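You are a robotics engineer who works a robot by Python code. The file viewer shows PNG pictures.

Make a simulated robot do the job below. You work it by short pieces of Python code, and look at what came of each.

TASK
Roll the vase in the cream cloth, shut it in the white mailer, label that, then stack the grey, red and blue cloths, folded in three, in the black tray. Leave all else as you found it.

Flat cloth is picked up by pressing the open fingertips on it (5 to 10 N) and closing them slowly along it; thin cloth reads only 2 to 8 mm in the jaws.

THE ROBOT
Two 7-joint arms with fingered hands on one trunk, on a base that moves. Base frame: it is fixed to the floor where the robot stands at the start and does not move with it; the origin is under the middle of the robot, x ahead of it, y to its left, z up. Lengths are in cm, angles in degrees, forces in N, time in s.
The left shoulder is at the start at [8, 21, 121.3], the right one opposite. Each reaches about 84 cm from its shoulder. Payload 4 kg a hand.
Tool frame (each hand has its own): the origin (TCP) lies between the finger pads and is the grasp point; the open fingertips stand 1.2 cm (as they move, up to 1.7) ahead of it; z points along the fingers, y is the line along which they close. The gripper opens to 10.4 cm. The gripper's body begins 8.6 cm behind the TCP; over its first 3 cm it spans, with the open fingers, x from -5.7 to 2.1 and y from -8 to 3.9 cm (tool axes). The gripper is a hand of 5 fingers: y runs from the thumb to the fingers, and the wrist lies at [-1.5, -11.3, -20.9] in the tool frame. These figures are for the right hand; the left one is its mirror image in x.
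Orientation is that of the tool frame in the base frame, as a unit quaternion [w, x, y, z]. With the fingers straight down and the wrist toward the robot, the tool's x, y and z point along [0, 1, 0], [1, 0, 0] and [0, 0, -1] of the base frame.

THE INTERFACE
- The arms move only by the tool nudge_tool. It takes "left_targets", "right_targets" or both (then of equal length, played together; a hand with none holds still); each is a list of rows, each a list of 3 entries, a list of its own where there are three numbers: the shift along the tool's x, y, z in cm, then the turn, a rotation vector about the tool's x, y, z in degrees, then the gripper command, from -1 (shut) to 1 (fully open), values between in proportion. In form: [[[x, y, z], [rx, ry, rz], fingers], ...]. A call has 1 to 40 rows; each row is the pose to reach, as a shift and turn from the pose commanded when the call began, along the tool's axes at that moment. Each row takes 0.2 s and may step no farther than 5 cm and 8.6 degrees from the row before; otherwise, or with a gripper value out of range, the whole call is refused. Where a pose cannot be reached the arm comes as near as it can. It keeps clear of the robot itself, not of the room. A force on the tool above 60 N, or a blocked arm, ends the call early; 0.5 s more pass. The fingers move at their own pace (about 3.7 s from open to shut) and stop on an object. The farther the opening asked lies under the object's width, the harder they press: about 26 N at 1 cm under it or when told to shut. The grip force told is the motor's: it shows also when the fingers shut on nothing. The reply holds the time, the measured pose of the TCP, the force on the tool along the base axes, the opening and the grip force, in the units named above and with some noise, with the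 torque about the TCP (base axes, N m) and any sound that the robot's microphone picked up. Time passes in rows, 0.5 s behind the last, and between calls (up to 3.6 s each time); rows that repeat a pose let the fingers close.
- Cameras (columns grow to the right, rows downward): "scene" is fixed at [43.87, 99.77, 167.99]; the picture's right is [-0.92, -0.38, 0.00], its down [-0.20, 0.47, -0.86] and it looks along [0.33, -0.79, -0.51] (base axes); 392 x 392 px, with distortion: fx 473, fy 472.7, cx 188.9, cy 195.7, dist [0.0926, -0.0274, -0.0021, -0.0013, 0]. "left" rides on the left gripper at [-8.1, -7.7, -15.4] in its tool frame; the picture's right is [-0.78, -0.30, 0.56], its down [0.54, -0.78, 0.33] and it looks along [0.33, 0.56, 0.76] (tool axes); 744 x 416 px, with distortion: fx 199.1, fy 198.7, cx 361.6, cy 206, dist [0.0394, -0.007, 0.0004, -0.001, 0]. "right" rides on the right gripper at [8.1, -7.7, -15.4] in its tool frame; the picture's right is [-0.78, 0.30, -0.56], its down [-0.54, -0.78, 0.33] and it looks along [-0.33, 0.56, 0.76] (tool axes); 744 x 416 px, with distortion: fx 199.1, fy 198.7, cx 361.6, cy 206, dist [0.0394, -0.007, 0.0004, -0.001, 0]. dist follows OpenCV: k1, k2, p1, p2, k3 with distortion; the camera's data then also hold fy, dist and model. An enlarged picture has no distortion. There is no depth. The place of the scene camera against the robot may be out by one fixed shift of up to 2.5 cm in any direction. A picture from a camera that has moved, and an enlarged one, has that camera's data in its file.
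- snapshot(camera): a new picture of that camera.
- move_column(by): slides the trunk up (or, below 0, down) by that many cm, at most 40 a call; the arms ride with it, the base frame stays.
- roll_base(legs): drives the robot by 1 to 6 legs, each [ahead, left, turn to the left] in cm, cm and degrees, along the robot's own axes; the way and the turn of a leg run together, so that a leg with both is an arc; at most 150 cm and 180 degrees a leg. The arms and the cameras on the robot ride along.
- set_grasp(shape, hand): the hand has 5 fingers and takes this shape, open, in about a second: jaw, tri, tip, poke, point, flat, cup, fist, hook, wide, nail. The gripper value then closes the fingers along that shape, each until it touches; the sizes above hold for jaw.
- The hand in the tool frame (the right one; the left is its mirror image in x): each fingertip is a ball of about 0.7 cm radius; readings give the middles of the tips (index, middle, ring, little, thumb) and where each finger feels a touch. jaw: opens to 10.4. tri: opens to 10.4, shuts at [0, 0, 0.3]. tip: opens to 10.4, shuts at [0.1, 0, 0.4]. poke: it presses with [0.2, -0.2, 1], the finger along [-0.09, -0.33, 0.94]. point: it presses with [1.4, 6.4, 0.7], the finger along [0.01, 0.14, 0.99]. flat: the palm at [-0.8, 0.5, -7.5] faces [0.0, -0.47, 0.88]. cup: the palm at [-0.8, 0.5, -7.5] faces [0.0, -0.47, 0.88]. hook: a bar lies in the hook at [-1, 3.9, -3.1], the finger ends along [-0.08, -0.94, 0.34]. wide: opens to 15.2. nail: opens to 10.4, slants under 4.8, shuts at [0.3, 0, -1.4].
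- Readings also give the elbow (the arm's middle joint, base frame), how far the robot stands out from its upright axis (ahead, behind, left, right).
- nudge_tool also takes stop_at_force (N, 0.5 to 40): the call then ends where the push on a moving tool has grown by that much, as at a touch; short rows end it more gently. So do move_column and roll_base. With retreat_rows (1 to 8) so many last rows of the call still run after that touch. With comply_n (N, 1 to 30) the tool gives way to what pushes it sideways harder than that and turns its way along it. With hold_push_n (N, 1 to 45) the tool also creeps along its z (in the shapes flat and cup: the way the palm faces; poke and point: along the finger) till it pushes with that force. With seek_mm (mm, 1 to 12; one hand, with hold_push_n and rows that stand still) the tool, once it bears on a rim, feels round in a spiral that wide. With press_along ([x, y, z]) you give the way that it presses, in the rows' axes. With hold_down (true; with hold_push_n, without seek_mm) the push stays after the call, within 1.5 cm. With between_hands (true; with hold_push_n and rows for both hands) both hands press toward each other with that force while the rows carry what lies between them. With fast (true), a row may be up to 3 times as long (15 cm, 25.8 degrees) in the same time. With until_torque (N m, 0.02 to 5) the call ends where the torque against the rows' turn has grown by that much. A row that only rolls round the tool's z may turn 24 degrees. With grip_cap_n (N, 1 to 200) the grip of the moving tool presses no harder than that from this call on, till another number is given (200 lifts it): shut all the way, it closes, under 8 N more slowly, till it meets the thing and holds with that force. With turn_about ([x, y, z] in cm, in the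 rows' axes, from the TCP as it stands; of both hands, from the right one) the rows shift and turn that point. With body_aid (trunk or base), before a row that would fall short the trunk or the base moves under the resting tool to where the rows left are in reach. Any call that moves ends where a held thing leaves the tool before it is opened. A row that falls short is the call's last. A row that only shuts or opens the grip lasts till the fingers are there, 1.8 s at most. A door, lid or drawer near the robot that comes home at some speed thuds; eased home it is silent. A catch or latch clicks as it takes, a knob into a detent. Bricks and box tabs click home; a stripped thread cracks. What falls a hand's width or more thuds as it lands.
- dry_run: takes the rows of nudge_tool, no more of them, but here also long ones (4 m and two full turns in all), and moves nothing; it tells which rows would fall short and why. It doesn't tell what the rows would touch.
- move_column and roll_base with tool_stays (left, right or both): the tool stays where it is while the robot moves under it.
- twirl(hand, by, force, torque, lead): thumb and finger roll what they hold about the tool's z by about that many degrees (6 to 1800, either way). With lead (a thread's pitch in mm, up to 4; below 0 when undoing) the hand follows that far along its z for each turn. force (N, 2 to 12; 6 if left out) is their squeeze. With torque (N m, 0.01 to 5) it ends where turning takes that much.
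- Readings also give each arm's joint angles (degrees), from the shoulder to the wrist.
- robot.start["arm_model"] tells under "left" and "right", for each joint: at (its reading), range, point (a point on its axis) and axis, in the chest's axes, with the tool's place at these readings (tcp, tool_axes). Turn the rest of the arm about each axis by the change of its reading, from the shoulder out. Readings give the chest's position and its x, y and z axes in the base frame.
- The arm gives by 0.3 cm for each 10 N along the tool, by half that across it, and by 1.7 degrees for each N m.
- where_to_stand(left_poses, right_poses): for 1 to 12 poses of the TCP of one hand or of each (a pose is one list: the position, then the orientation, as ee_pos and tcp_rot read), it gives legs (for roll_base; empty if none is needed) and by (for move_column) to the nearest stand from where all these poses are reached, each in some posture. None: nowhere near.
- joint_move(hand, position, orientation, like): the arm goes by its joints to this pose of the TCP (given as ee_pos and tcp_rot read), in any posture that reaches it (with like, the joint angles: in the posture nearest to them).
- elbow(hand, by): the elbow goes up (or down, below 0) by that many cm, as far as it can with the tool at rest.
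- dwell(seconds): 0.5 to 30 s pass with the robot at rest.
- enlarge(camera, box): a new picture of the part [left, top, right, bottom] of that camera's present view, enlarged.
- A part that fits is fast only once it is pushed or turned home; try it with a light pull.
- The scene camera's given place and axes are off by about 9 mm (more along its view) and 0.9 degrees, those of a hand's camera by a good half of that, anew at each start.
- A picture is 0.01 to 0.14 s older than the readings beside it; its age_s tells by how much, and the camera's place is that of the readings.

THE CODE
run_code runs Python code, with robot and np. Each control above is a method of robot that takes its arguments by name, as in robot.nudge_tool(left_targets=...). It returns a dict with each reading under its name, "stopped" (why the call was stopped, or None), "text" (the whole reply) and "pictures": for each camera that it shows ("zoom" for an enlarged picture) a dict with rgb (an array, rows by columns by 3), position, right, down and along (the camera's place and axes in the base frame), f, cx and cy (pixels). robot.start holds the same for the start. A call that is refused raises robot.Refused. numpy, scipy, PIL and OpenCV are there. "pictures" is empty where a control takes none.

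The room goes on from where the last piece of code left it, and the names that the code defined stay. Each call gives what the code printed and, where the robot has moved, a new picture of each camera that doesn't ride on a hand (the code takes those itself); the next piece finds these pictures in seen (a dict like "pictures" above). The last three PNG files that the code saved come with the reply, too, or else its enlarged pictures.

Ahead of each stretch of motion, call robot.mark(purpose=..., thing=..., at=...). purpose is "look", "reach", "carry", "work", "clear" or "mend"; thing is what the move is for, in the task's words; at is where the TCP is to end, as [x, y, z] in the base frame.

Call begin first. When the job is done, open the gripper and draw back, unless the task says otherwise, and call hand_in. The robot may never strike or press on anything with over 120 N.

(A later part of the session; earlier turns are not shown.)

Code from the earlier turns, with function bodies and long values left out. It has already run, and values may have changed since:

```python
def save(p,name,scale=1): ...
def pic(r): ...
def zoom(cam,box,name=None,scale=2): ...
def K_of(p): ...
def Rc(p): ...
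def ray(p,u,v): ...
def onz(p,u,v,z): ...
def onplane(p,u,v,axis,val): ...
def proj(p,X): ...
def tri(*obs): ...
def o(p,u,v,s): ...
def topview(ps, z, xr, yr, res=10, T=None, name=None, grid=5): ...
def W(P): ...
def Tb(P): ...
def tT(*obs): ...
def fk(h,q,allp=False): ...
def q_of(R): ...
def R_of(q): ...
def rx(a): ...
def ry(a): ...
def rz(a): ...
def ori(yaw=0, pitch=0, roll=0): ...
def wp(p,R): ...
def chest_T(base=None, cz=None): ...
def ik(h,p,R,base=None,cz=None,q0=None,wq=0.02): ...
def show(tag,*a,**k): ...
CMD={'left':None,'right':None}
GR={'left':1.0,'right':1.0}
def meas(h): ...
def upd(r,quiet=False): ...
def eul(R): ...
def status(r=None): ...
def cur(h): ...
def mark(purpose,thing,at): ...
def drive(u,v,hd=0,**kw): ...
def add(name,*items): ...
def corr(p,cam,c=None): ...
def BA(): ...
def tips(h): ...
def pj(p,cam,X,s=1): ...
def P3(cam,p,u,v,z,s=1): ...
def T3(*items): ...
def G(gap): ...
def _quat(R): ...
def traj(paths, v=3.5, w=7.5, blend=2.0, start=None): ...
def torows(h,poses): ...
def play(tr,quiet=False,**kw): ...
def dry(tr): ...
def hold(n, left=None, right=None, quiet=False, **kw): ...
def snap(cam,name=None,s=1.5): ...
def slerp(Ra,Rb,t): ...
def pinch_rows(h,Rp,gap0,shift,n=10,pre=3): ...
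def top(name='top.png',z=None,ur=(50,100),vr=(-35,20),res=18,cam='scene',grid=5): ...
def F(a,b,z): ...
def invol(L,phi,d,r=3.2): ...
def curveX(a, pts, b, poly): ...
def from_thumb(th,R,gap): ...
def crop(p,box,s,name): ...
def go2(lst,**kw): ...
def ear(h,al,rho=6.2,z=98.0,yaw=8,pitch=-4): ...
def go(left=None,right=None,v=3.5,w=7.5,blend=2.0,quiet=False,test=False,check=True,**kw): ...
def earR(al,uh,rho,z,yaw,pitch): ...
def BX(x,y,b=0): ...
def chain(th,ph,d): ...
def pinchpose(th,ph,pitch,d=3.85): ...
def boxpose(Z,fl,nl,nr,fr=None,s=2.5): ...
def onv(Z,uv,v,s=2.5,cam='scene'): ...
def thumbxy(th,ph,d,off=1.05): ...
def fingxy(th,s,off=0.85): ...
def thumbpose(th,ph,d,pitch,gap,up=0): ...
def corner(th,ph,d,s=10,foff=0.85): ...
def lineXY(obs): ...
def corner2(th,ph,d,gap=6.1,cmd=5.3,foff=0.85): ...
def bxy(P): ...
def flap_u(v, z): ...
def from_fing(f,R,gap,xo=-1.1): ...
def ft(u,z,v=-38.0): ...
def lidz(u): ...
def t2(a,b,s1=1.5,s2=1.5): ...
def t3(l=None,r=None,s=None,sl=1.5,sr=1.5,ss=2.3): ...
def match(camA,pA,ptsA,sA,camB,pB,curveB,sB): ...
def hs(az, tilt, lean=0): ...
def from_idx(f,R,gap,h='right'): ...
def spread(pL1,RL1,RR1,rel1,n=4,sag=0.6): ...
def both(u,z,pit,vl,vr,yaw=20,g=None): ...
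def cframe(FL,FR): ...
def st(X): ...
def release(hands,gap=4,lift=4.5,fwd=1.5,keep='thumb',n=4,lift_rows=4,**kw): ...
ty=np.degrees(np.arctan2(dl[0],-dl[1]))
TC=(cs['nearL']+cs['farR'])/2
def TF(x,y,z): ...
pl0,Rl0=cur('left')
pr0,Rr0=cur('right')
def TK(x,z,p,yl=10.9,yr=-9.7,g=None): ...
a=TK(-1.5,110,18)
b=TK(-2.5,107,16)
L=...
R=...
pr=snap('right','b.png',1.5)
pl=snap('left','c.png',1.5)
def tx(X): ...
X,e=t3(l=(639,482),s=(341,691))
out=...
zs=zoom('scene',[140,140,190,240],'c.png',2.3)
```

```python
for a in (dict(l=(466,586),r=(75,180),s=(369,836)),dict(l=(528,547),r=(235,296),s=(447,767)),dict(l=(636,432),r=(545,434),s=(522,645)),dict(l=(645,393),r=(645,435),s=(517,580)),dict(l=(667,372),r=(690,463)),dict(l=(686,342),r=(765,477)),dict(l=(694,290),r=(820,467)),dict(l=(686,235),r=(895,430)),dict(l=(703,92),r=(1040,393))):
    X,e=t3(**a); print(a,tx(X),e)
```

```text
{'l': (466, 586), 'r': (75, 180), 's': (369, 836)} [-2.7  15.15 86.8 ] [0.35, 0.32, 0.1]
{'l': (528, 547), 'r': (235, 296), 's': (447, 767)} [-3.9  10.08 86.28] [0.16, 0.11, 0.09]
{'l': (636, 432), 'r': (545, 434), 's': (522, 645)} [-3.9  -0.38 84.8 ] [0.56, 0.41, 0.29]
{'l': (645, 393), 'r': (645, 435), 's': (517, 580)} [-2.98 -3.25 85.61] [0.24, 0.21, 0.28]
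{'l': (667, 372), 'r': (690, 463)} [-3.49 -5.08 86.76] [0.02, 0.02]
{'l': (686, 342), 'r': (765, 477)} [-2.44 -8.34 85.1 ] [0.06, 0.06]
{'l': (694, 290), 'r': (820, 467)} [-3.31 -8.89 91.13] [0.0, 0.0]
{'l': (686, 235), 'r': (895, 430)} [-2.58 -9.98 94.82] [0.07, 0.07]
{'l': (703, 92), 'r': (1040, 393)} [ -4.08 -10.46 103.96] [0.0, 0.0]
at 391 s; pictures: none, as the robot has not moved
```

```python
CMD['left']=CMD['right']=None
zf=80.55; LhL,LhR=19.6,22.0; yl,yr=10.6,-9.5
def ZK(x,drop,pit,yawL=-26,yawR=1): return (TF(x,yl,zf+LhL-drop),ori(ty+yawL,pit),None),(TF(x,yr,zf+LhR-drop),ori(ty+yawR,pit),None)
K=[ZK(-3.0,-1.8,14),ZK(-2.2,-0.1,13),ZK(0.8,2.2,12),ZK(5.4,7.6,10)]
mark('work','grey cloth',K[-1][0][0])
r=go(left=[k[0] for k in K],right=[k[1] for k in K],v=[1.0,0.9,1.0,1.2],blend=1.5)
za=zoom('left',[400,60,744,416],'a.png',1.5)
zb=zoom('right',[0,120,420,416],'b.png',1.5)
zs=zoom('scene',[115,165,205,265],'c.png',2.3)
```

```text
> left joints allow a turn about the tool's z of: [50.0, -50.0]
  > right joints allow a turn about the tool's z of: [150.0, -100.0]
L [ 99.74 -35.98  92.6 ] ypr [-32.2  10.5   0.1] F [ 0.3  0.7 -0.3] gap 0.28 gf 26.3 q [-35  58  -6  42  -2 -53   9] elb [ 65.  -8. 104.]
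R [ 97.5  -55.95  94.9 ] ypr [-5.1  9.9 -0.2] F [0.5 0.2 0.4] gap 0.45 gf 26.0 q [ 32  39  -5  81  19 -76 -18] elb [ 60. -45.  97.]
t 394.6 base [ 37.02 -15.04] 0.1 cz 121.41
at 395 s; pictures: scene, a.png, b.png, c.png
```

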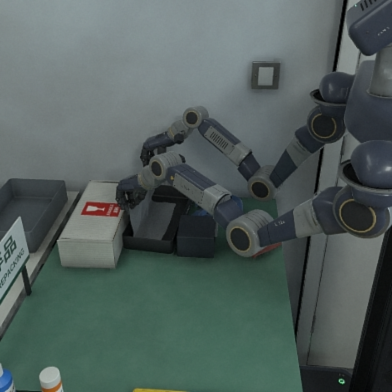

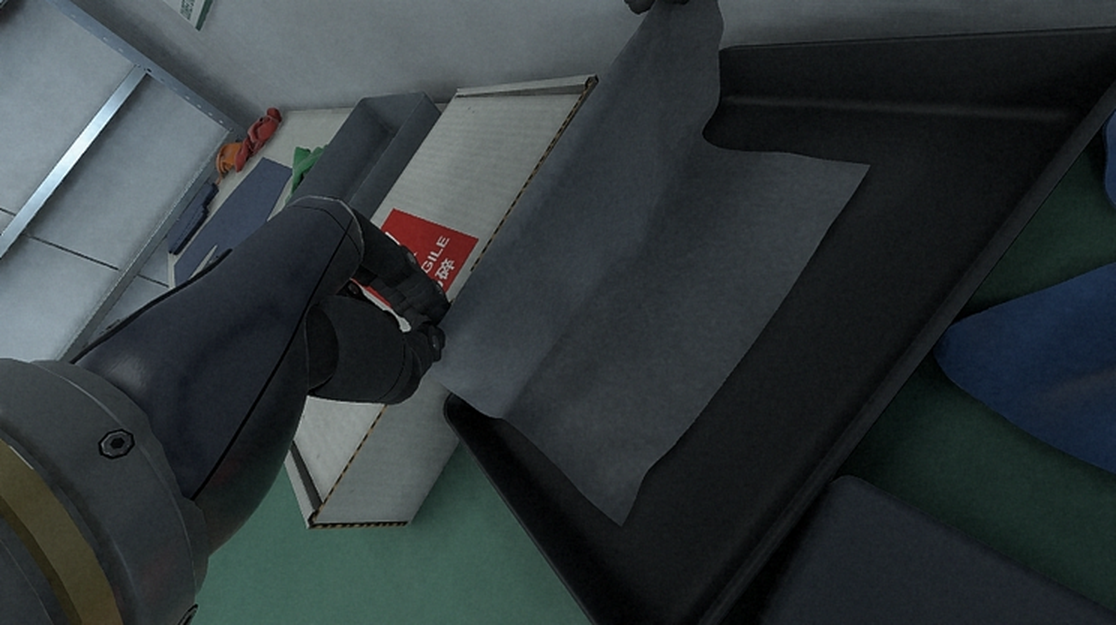

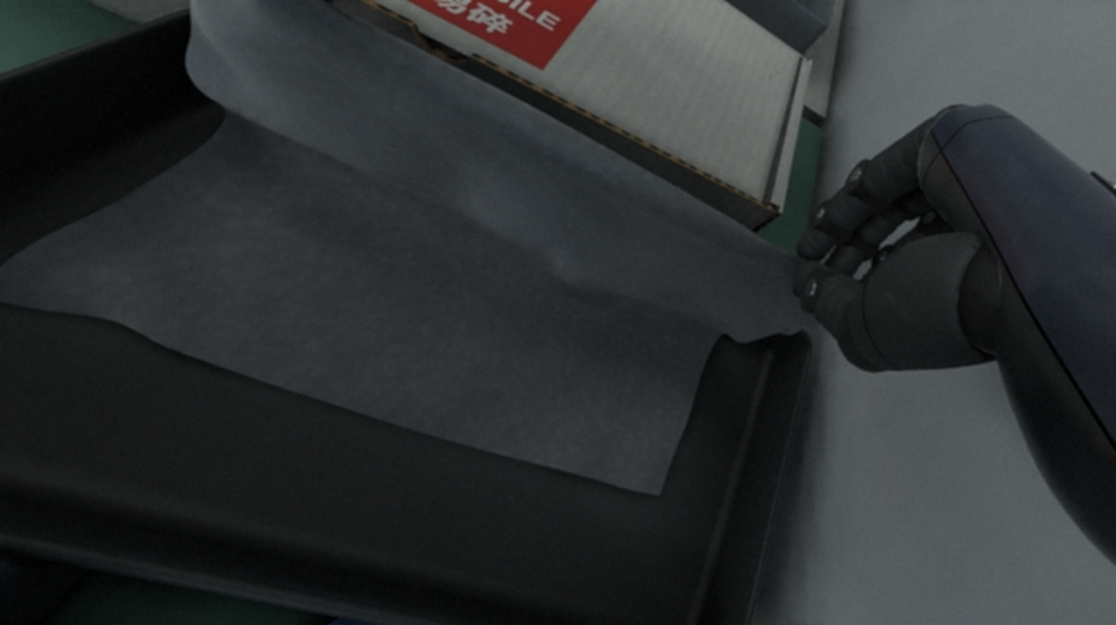

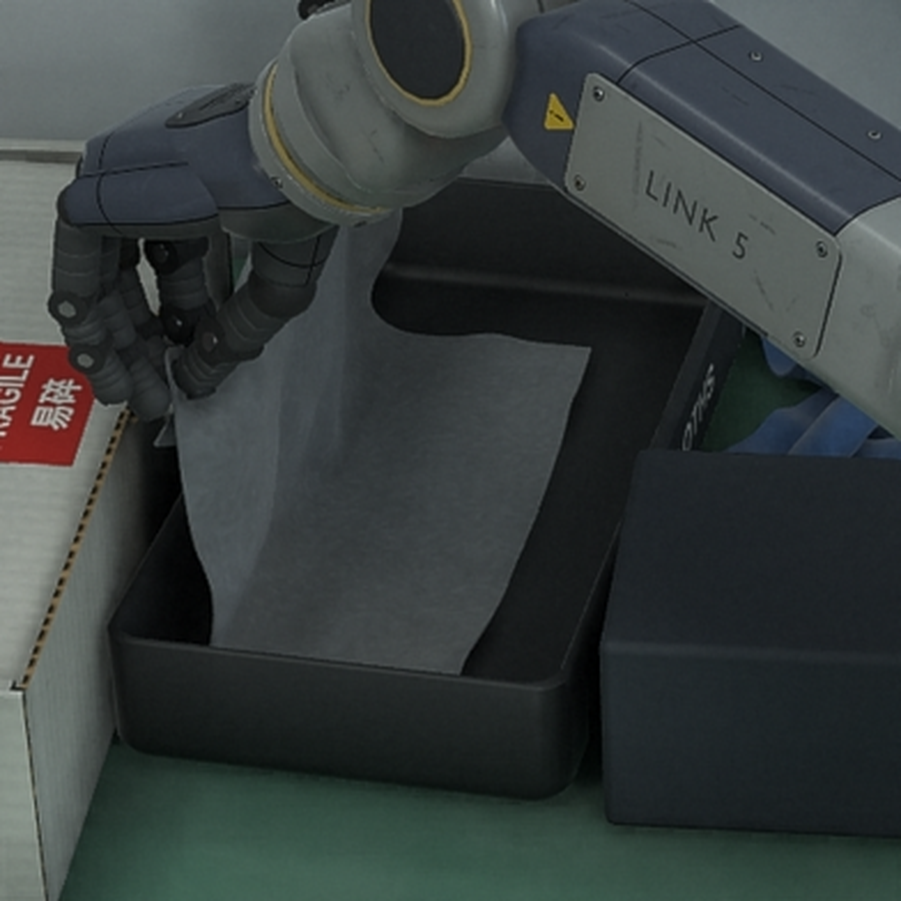

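```python
for nm,a in dict(cR=dict(l=(869,164),r=(659,494),s=(590,348)),bendR=dict(l=(703,135),r=(724,335),s=(372,300)),bendL=dict(l=(500,418),r=(225,108))).items():
    X,e=t3(**a); print(nm,tx(X),e)
print('cL',tx(P3('left',za,621,526,80.6,1.5)),tx(P3('left',za,650,468,80.6,1.5)),'cR',tx(P3('left',za,869,164,80.6,1.5)))
out=match('scene',zs,[(400,220),(392,255),(378,280),(372,300),(385,325),(420,334)],2.3,'right',zb,[(800,332),(770,338),(745,342),(724,335),(712,350),(700,380),(680,440),(659,494)],1.5)
print([[tx(x).tolist() for x in y] for y in out])
```

```text
cR [ -2.09 -11.92  80.56] [0.33, 0.22, 0.18]
bendR [  6.52 -11.58  81.95] [0.23, 0.18, 0.16]
bendL [ 4.97 13.41 83.28] [0.01, 0.01]
cL [-3.07 13.   80.6 ] [-2.54  9.49 80.6 ] cR [ -2.02 -12.31  80.6 ]
(400, 220) [([96.7, -55.9, 86.7], 0.02)]
(392, 255) [([97.2, -56.6, 84.7], 0.01)]
(378, 280) [([97.9, -57.3, 83.1], 0.02)]
(372, 300) [([98.3, -57.8, 81.9], 0.02)]
(385, 325) [([97.9, -57.9, 80.8], 0.01)]
(420, 334) [([96.5, -57.8, 80.5], 0.01)]
[[[4.55, -9.64, 86.7]], [[5.16, -10.31, 84.71]], [[5.95, -10.93, 83.13]], [[6.38, -11.35, 81.93]], [[5.96, -11.5, 80.76]], [[4.57, -11.56, 80.46]]]
at 395 s; pictures: none, as the robot has not moved
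```

```python
def ZK2(xl,xr,dl,dr,pit,yawL=-27,yawR=1): return (TF(xl,yl,zf+LhL-dl),ori(ty+yawL,pit),None),(TF(xr,yr,zf+LhR-dr),ori(ty+yawR,pit),None)
K=[ZK2(2.0,2.6,8.5,8.5,8),ZK2(-0.8,-0.1,11.2,11.2,5),ZK2(-3.5,-2.8,14.8,14.8,0)]
mark('work','grey cloth',K[-1][0][0])
r=go(left=[k[0] for k in K],right=[k[1] for k in K],v=[1.1,1.1,1.1],blend=1.5)
za=zoom('left',[330,20,744,330],'a.png',1.5)
zb=zoom('right',[0,60,420,360],'b.png',1.5)
zs=zoom('scene',[115,165,205,265],'c.png',2.3)
```

```text
> left joints allow a turn about the tool's z of: [70.0, -60.0]
  > right joints allow a turn about the tool's z of: [180.0, -130.0]
L [ 90.88 -35.    85.33] ypr [-33.1   0.3  -0.2] F [ 1.1 -0.6  1.1] gap 0.25 gf 25.9 q [-39  47  -7  53  -2 -63  13] elb [61. -7. 99.]
R [ 89.31 -55.09  87.78] ypr [-5.2 -0.  -0.2] F [1.9 0.9 0.5] gap 0.45 gf 25.9 q [ 35  27  -6  89  17 -82 -22] elb [ 55. -43.  94.]
t 398.2 base [ 37.02 -15.04] 0.1 cz 121.41
at 399 s; pictures: scene, a.png, b.png, c.png
```

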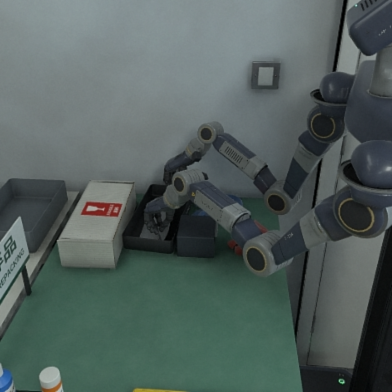

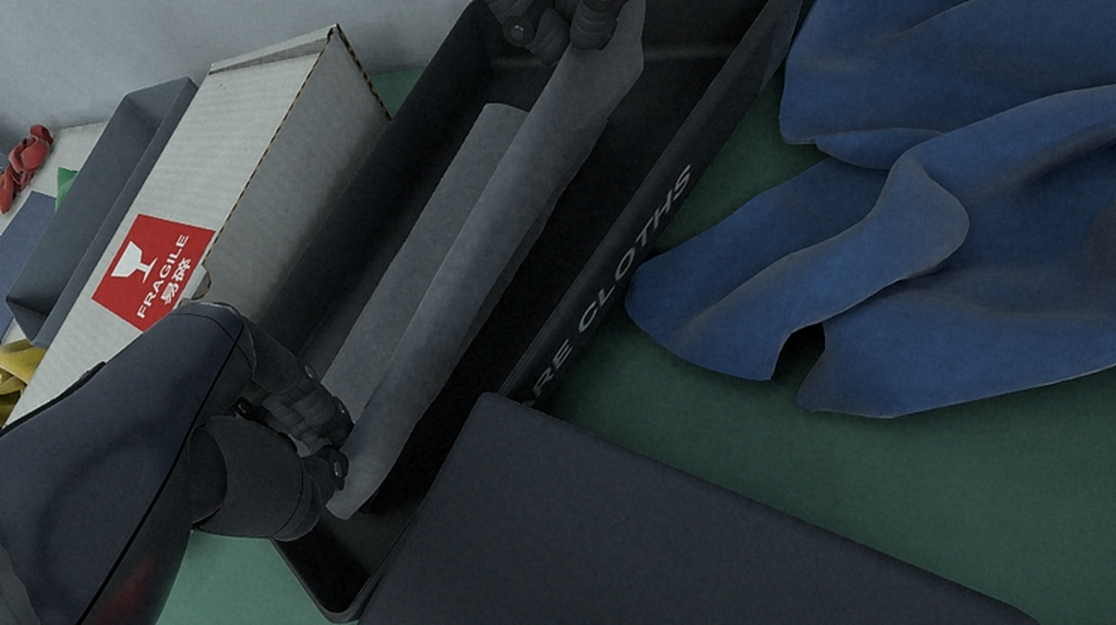

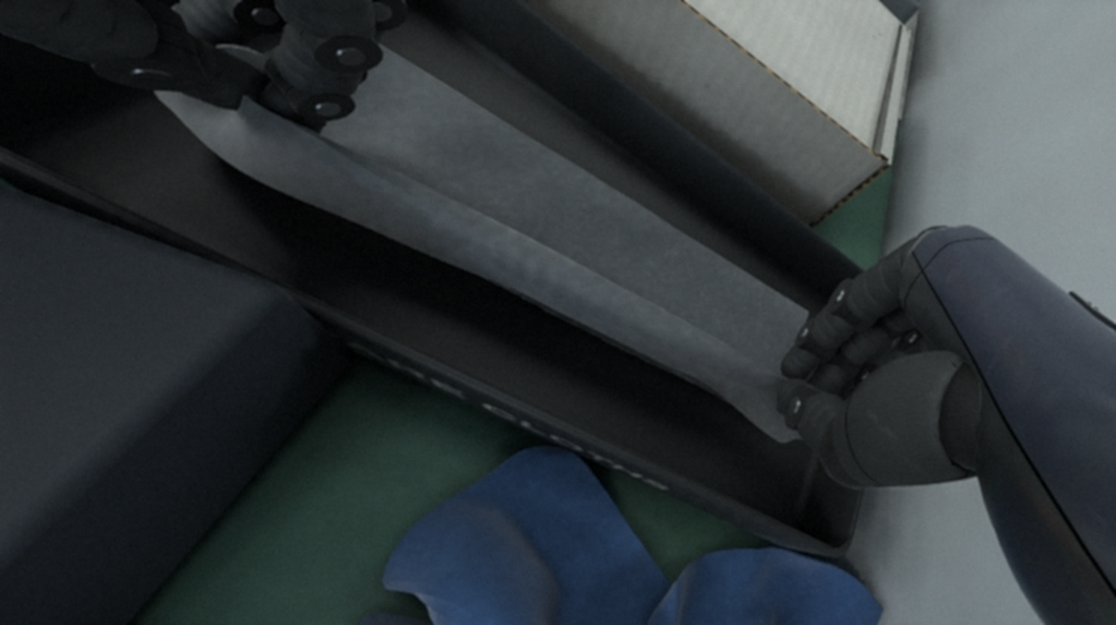

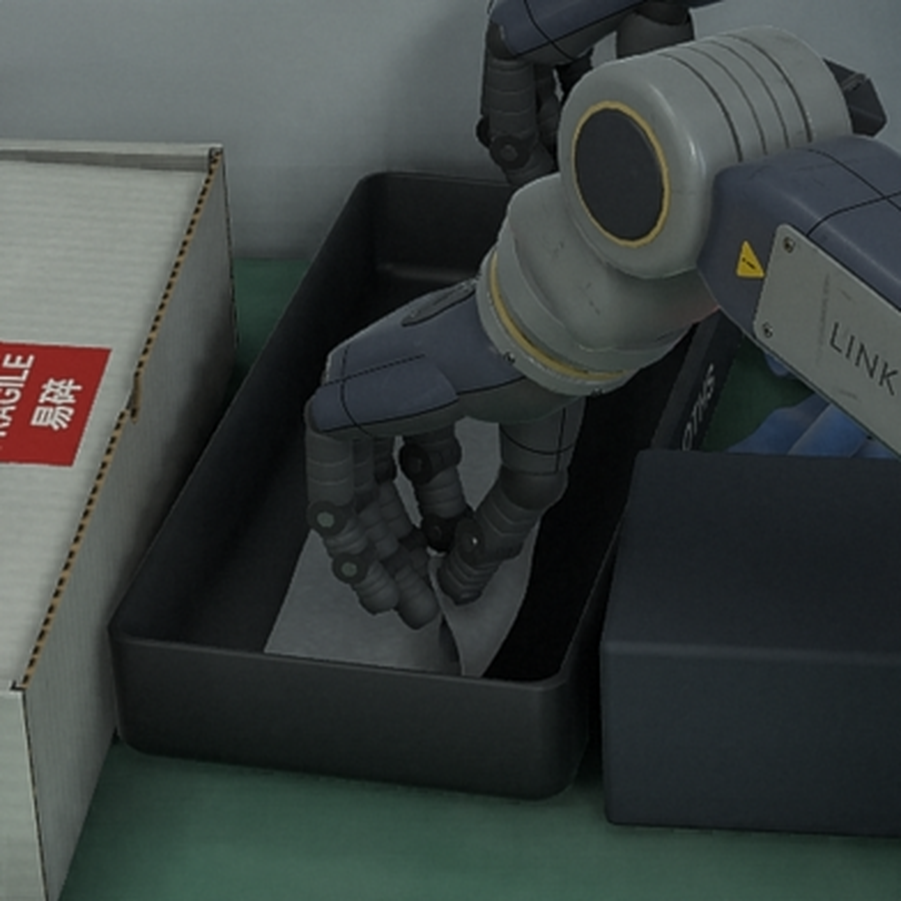

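```python
print('fold',[tx(P3('left',za,*p,81.2,1.5)).tolist() for p in((485,104),(410,240),(330,375))],[tx(P3('scene',zs,*p,81.2,2.3)).tolist() for p in((265,652),(305,545))],[tx(P3('right',zb,*p,81.2,1.5)).tolist() for p in((390,48),(600,180),(800,308))])
print('near bulge',[tx(P3('left',za,*p,82,1.5)).tolist() for p in((345,520),(440,385),(560,200))],[tx(P3('right',zb,*p,82,1.5)).tolist() for p in((230,165),(500,285),(700,385))])
z1=zoom('scene',[145,222,175,245],'c.png',2.3)
z2=zoom('right',[60,50,200,150],'b.png',1.3)
```

```text
fold [[5.89, -12.51, 81.2], [4.68, -2.15, 81.2], [3.9, 8.06, 81.2]] [[4.05, 11.0, 81.2], [4.54, 4.42, 81.2]] [[4.03, 13.19, 81.2], [4.69, 3.07, 81.2], [5.44, -10.92, 81.2]]
near bulge [[-3.37, 13.64, 82.0], [-3.49, 5.01, 82.0], [-3.18, -6.2, 82.0]] [[-4.33, 11.67, 82.0], [-3.36, 2.91, 82.0], [-2.8, -6.97, 82.0]]
at 399 s; pictures: c.png, b.png
```

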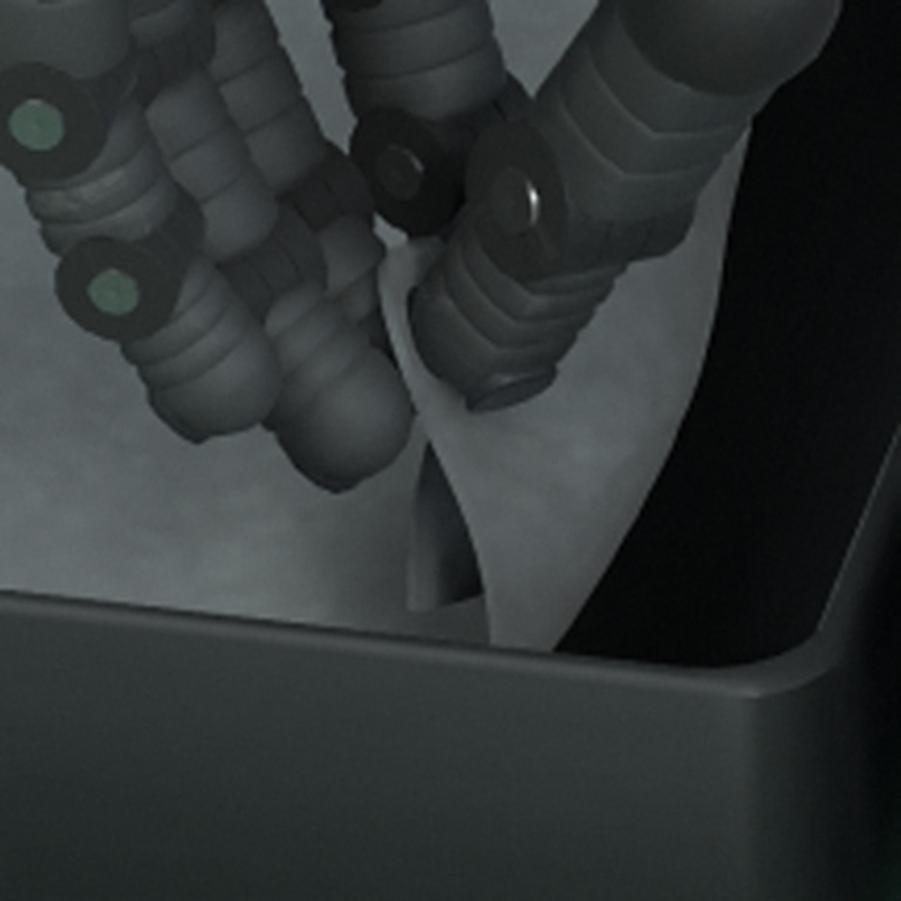

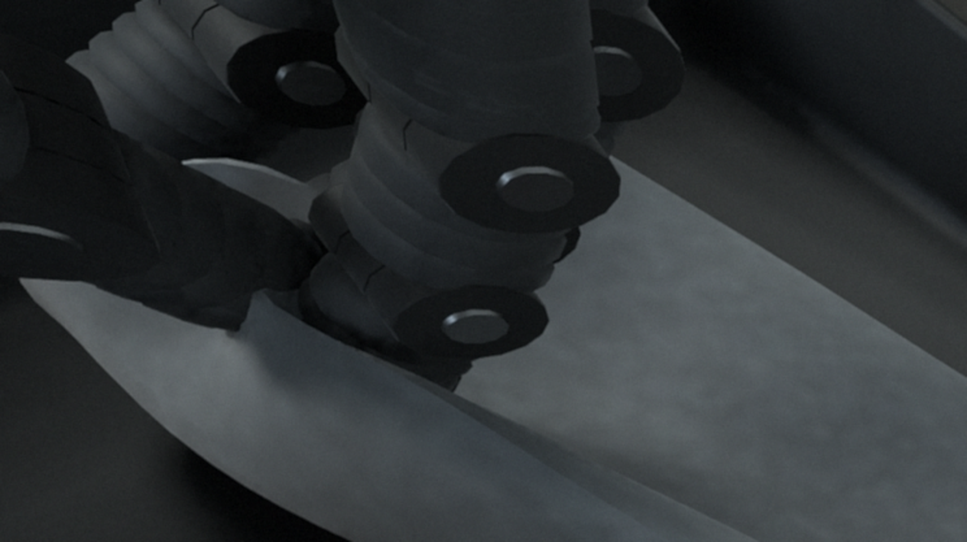

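```python
L=[(TF(-2.2,yl,85.1),ori(ty-27,9),None),(TF(-0.6,yl,84.5),ori(ty-26,16),None)]
R=[(TF(-0.3,yr,86.3),ori(ty+1,14),None),(TF(2.0,yr,84.4),ori(ty+1,26),None)]
mark('work','grey cloth',L[-1][0])
r=go(left=L,right=R,v=0.9,w=4,blend=1.5)
za=zoom('left',[330,20,744,330],'a.png',1.5)
zb=zoom('right',[0,60,420,360],'b.png',1.5)
zs=zoom('scene',[125,190,185,250],'c.png',2.3)
```

```text
> left joints allow a turn about the tool's z of: [80.0, -80.0]
  > right joints allow a turn about the tool's z of: [210.0, -170.0]
L [ 93.74 -35.29  84.47] ypr [-32.4  16.3   0.1] F [0.7 1.1 0.9] gap 0.25 gf 26.1 q [-38  39  -8  57  -9 -43  17] elb [59. -4. 97.]
R [ 94.06 -55.58  84.37] ypr [-5.5 25.7 -0.3] F [0.2 1.5 0.6] gap 0.45 gf 25.8 q [ 36  15  -3  84  36 -44 -40] elb [ 50. -39.  92.]
t 400.7 base [ 37.02 -15.04] 0.1 cz 121.41
at 401 s; pictures: scene, a.png, b.png, c.png
```

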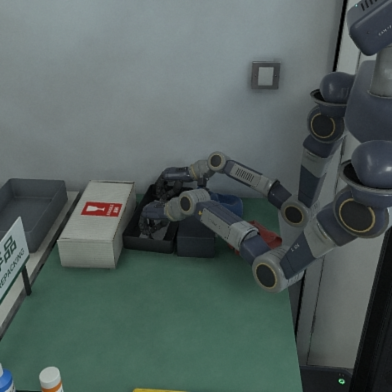

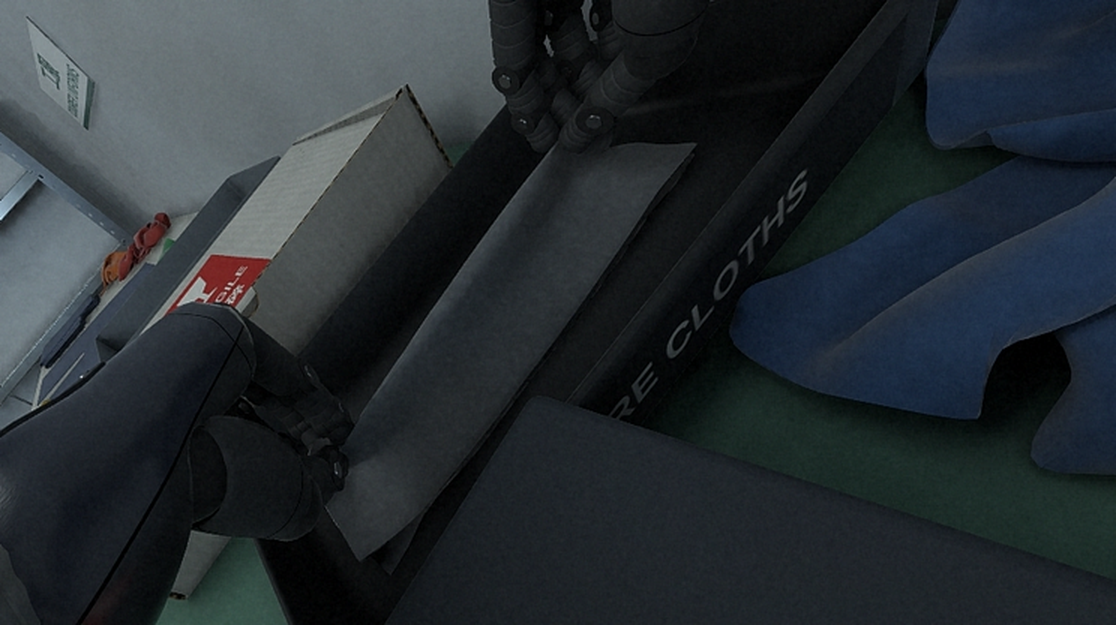

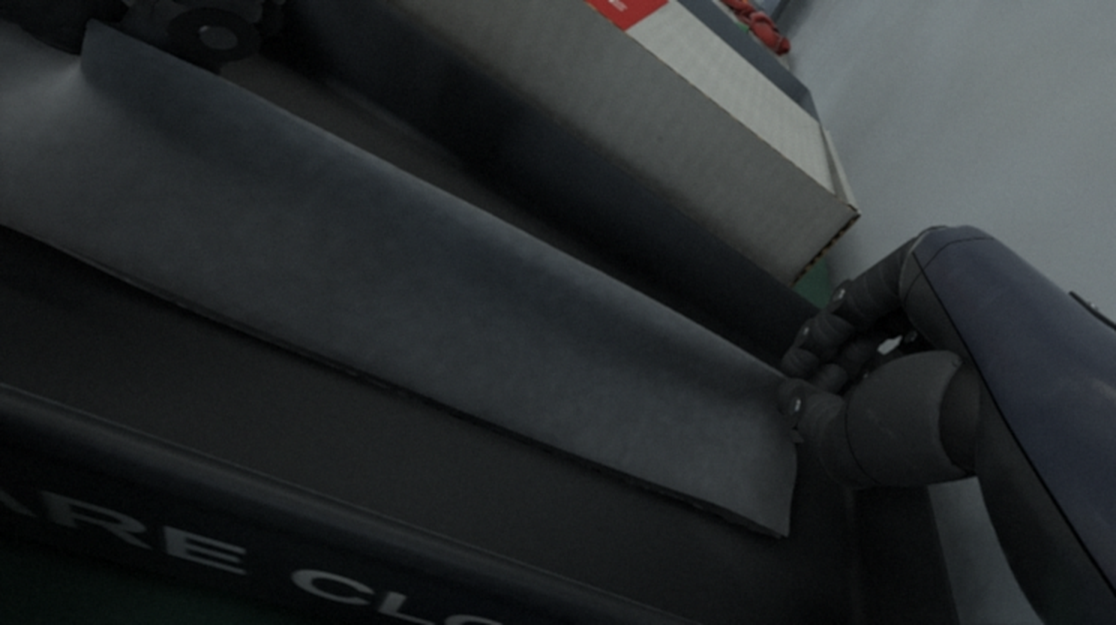

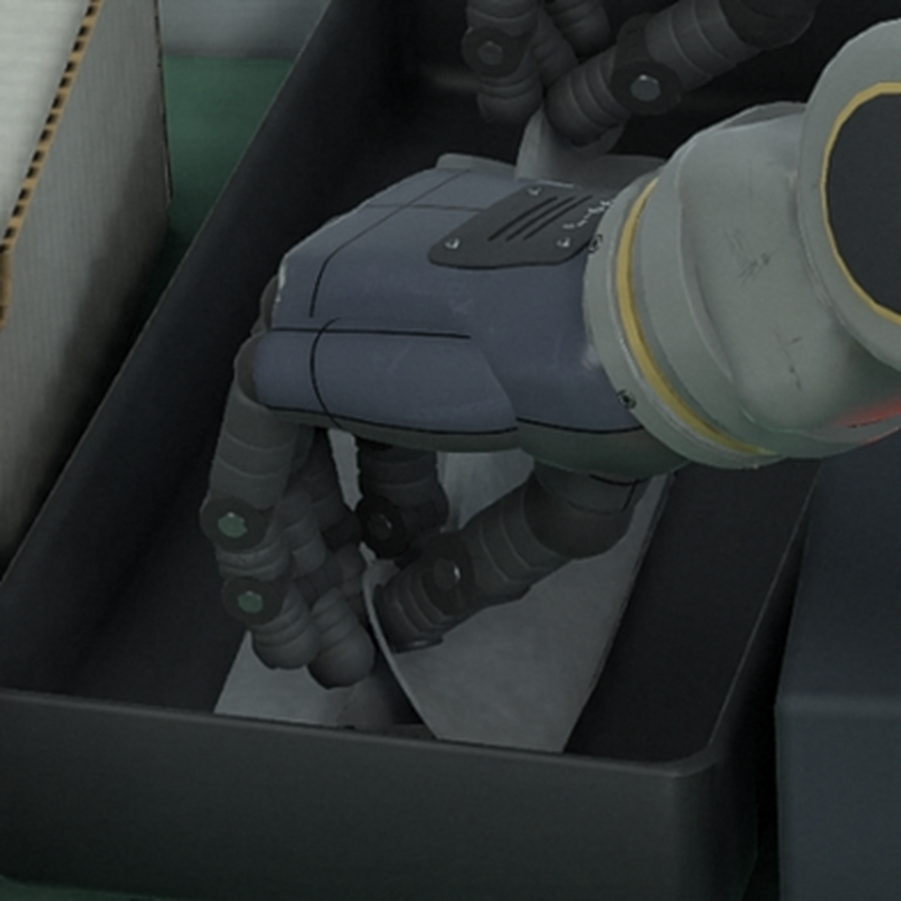

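```python
mark('clear','grey cloth',cur('left')[0]+[1,0,7])
tr={}
for h,(dx,dz) in dict(left=(-0.4,-0.7),right=(0.0,-0.9)).items():
    p,R=cur(h); y=R[:,1]; d=rz(ty)@np.array([dx,0,dz])
    rows=[(p+d*0.5,R,-1),(p+d,R,-1)]+[(p+d+y*0.35*i,R,G(0.8*i)) for i in range(1,5)]
    rows+=[rows[-1]]; q=rows[-1][0]
    rows+=[(q+np.array([0,0,1.4*i]),R,G(3.2)) for i in range(1,6)]
    tr[h]=rows
r=play(tr,quiet=True)
if r.get('stopped'): r=go(left=[tr['left'][-1]],right=[tr['right'][-1]],v=1.4,blend=1,check=False)
else: status(r)
za=zoom('left',[380,100,744,416],'a.png',1.5)
zb=zoom('right',[0,120,420,416],'b.png',1.5)
zs=zoom('scene',[125,190,185,250],'c.png',2.3)
```

```text
> left joints allow a turn about the tool's z of: [80.0, -80.0]
  > right joints allow a turn about the tool's z of: [210.0, -170.0]
L [ 94.48 -35.95  91.18] ypr [-32.3  16.2  -0. ] F [ 0.8 -1.6 -0.9] gap 3.28 gf 0.1 q [-38  44  -8  61  -7 -53  15] elb [61. -5. 98.]
R [ 95.34 -55.7   91.12] ypr [-5.5 26.  -0.2] F [ 0.2  0.4 -0.8] gap 3.11 gf 0.0 q [ 34  21  -3  90  30 -54 -31] elb [ 52. -41.  93.]
t 403.6 base [ 37.02 -15.04] 0.1 cz 121.41
at 404 s; pictures: scene, a.png, b.png, c.png
```

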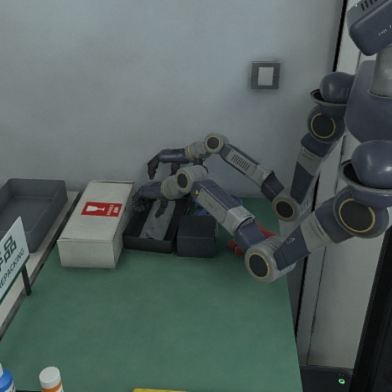

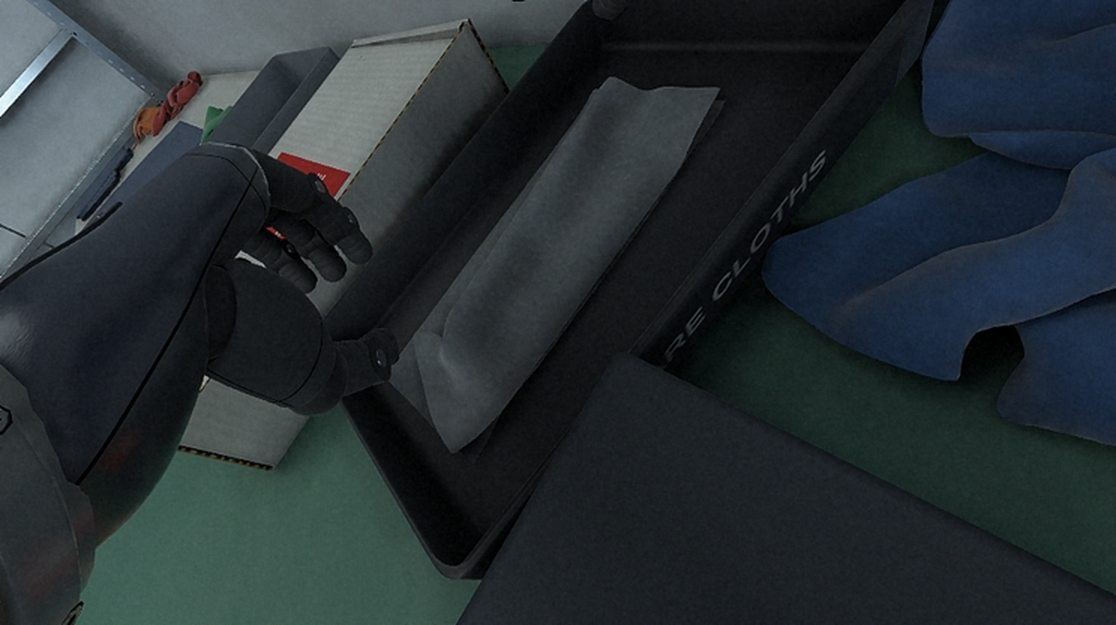

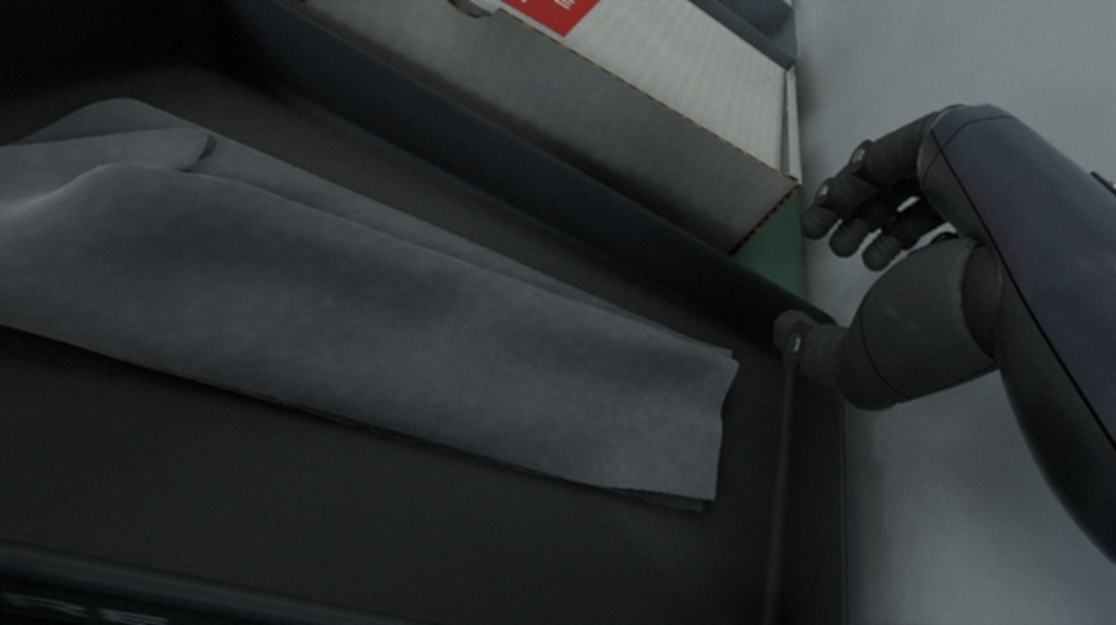

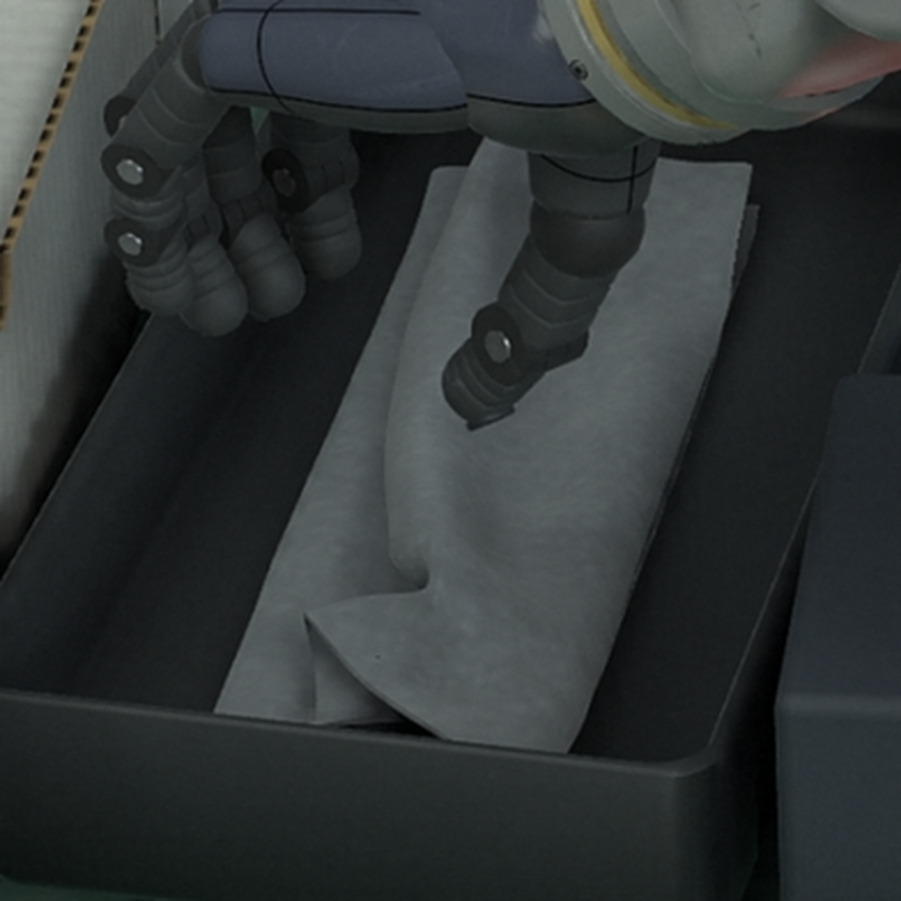

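```python
zs=zoom('scene',[138,196,178,244],'a.png',2.6)
za=zoom('left',[330,270,470,390],'b.png',1.4)
zb=zoom('right',[230,220,360,340],'c.png',1.3)
```

```text
at 404 s; pictures: a.png, b.png, c.png
```

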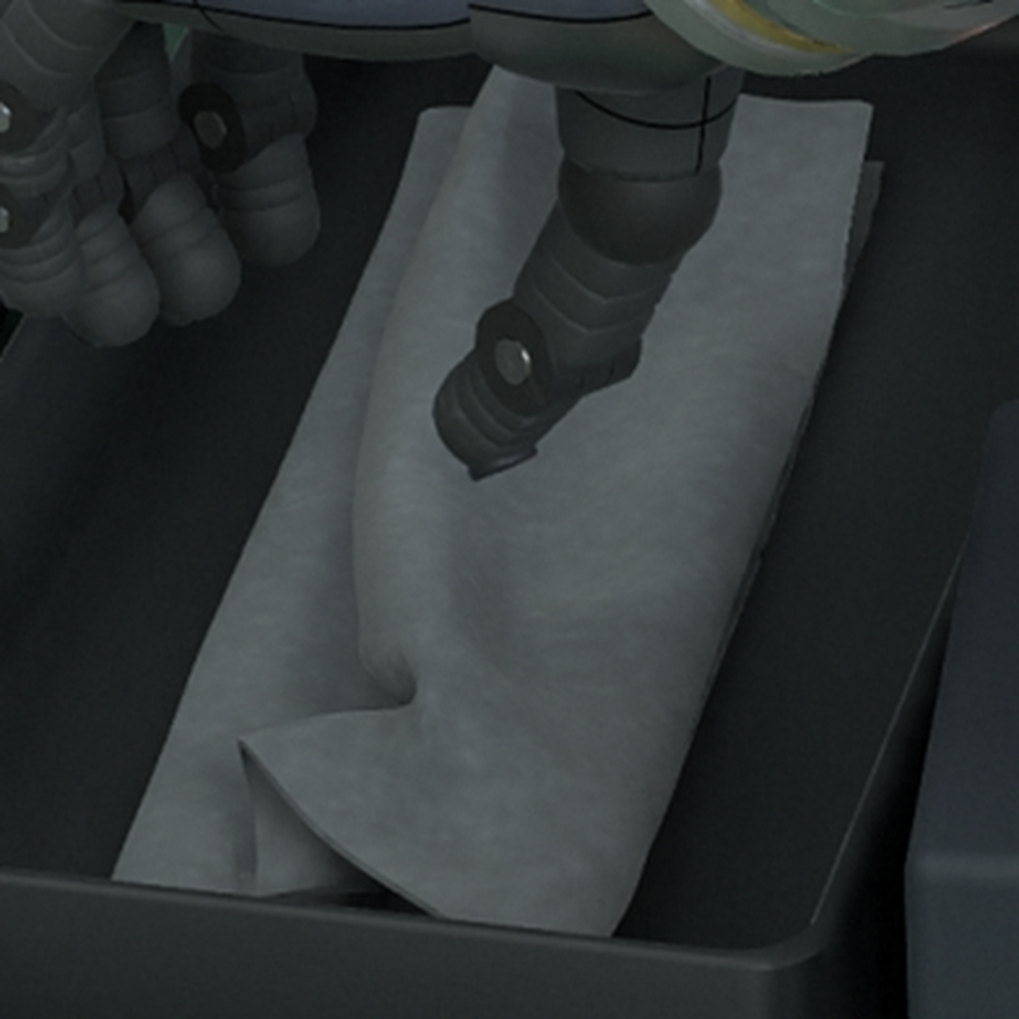

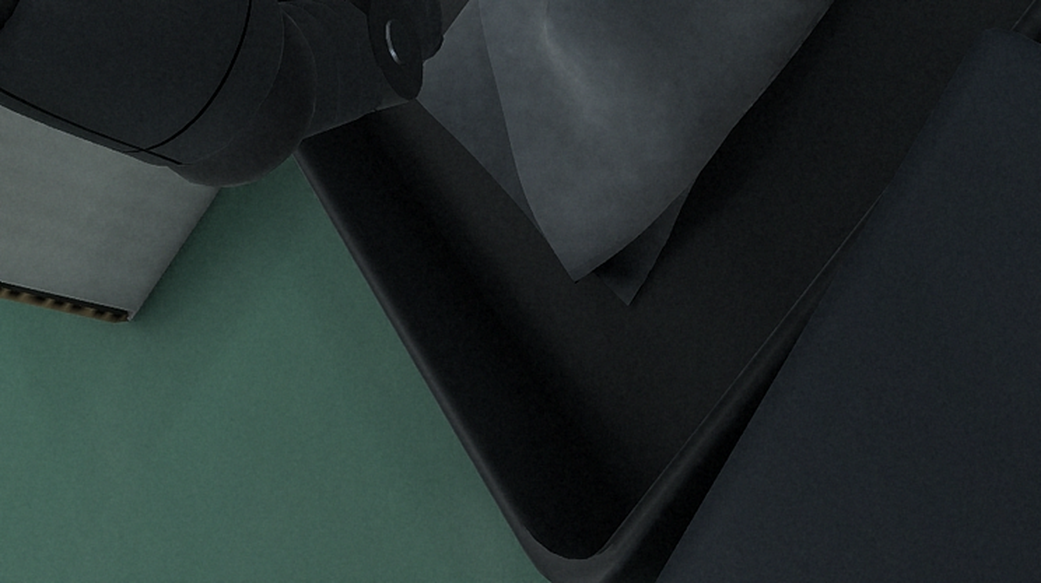

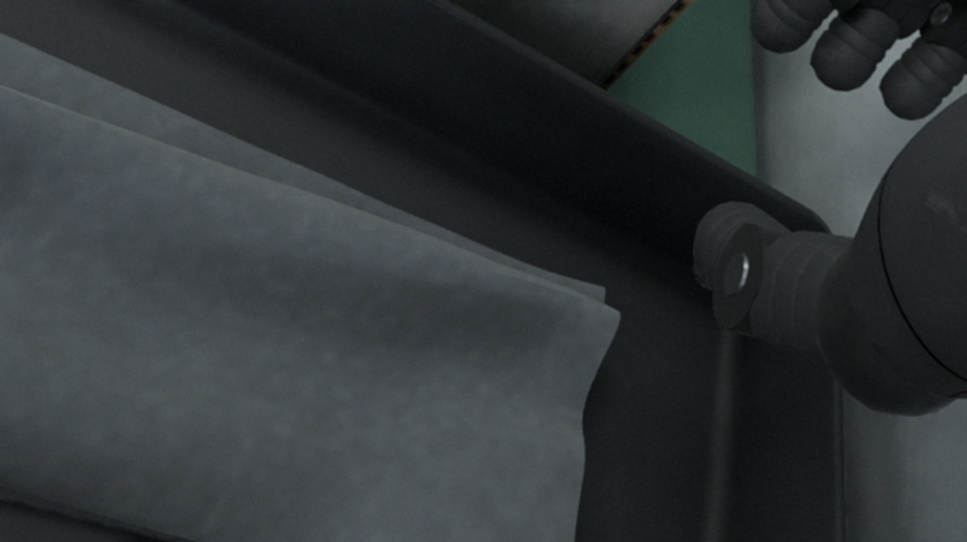

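```python
za=zoom('left',[380,100,744,416],'b.png',1.5)
zb2=zoom('right',[0,120,420,416],'c.png',1.5)
for nm,it in dict(tent=[('scene',zs,240,741,2.6),('left',za,412,345,1.5)],tent2=[('scene',zs,240,741,2.6),('right',zb2,210,133,1.5)],kink=[('scene',zs,415,700,2.6),('right',zb2,100,168,1.5),('left',za,442,340,1.5)],apexR=[('left',za,611,77,1.5),('right',zb,621,314,1.3)],fold1R=[('scene',zs,425,110,2.6),('right',zb,605,288,1.3)],fold2R=[('scene',zs,872,103,2.6),('right',zb2,715,499,1.5)],hemR=[('scene',zs,882,162,2.6),('right',zb2,702,511,1.5)]).items():
    X,e=T3(*it); print(nm,tx(X),e)
print('fold2L',tx(P3('left',za,452,453,81.8,1.5)),'fold1L',tx(P3('right',zb2,130,100,81.0,1.5)))
print('nose',[tx(P3('scene',zs,*p,82.2,2.6)).tolist() for p in((360,640),(355,500),(385,330),(440,190),(475,100))])
```

```text
tent [ 2.05 10.67 83.6 ] [0.06, 0.06]
tent2 [ 2.28 10.33 83.45] [0.08, 0.08]
kink [-0.3   9.6  84.29] [0.27, 0.41, 0.57]
apexR [  2.76 -10.32  84.07] [0.05, 0.05]
fold1R [  5.46 -11.17  81.02] [0.1, 0.1]
fold2R [ -2.04 -11.67  81.68] [0.09, 0.09]
hemR [ -2.15 -11.75  80.49] [0.09, 0.09]
fold2L [-2.97 13.35 81.8 ] fold1L [ 3.9  14.15 81.  ]
nose [[1.72, 5.8, 82.2], [2.82, 2.14, 82.2], [3.65, -2.62, 82.2], [3.9, -6.84, 82.2], [4.07, -9.65, 82.2]]
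at 404 s; pictures: b.png, c.png
```

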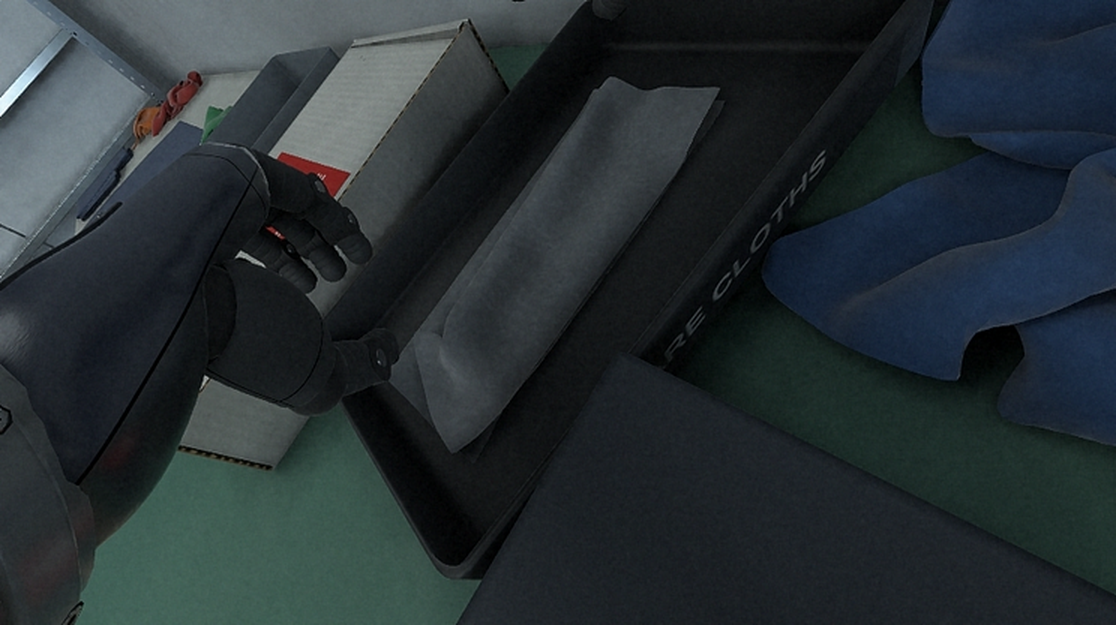

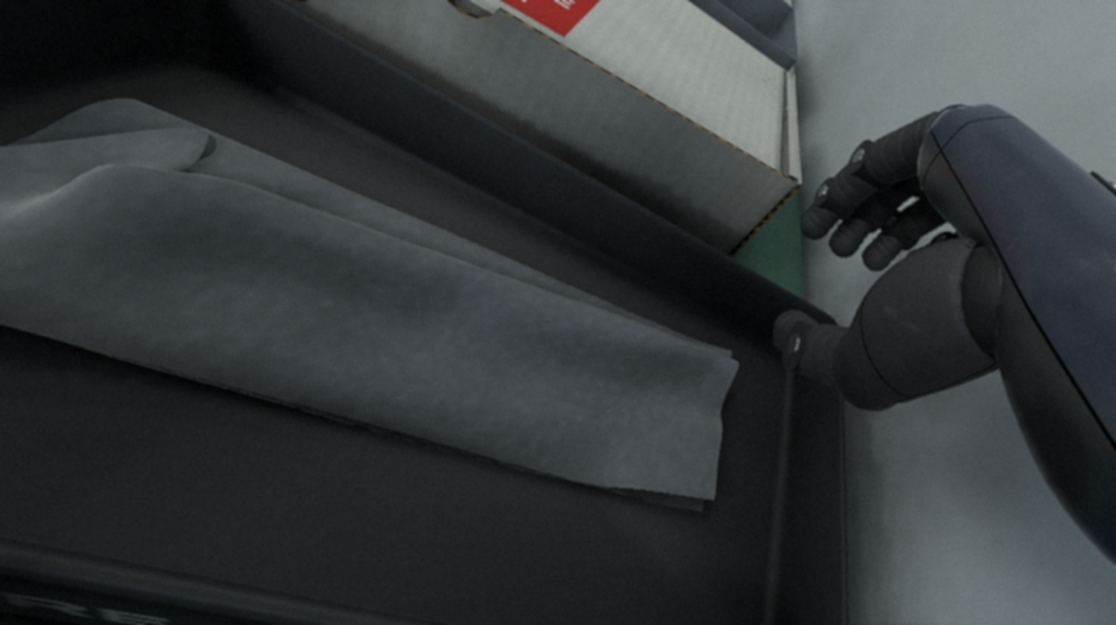

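```python
RLm,RRm=ori(ty-18,8),ori(ty+6,12)
pLm,pRm=TF(1.0,10.0,83.2),TF(2.3,-9.0,83.4)
mark('mend','grey cloth',pLm)
r=go(left=[(pLm+[0,0,3],RLm,G(3.2)),(pLm,None,None)],right=[(pRm+[0,0,3],RRm,G(3.2)),(pRm,None,None)],v=[1.8,1.0],blend=1.5,quiet=True)
gs=[G(2.6),G(2.0),G(1.4),G(0.8),G(0.3),-1,-1,-1]
r=hold(8,left=gs,right=gs)
zs=zoom('scene',[125,190,185,250],'a.png',2.3)
za=zoom('left',[330,20,744,330],'b.png',1.5)
zb=zoom('right',[0,20,420,360],'c.png',1.5)
```

```text
> left joints allow a turn about the tool's z of: [60.0, -40.0]
  > right joints allow a turn about the tool's z of: [170.0, -100.0]
L [ 95.26 -36.1   83.26] ypr [-24.3   8.3  -0.2] F [-0.8  1.8  1.2] gap 0.11 gf 25.8 q [-40  49  -7  42 -14 -49  28] elb [ 62.  -7. 100.]
R [ 94.42 -55.14  83.39] ypr [-0.5 11.7 -0.2] F [0.9 1.  0.4] gap 0.0 gf 2.7 q [ 34  24  -4  78  27 -60 -34] elb [ 54. -42.  93.]
t 409.9 base [ 37.02 -15.04] 0.1 cz 121.41
at 410 s; pictures: scene, a.png, b.png, c.png
```

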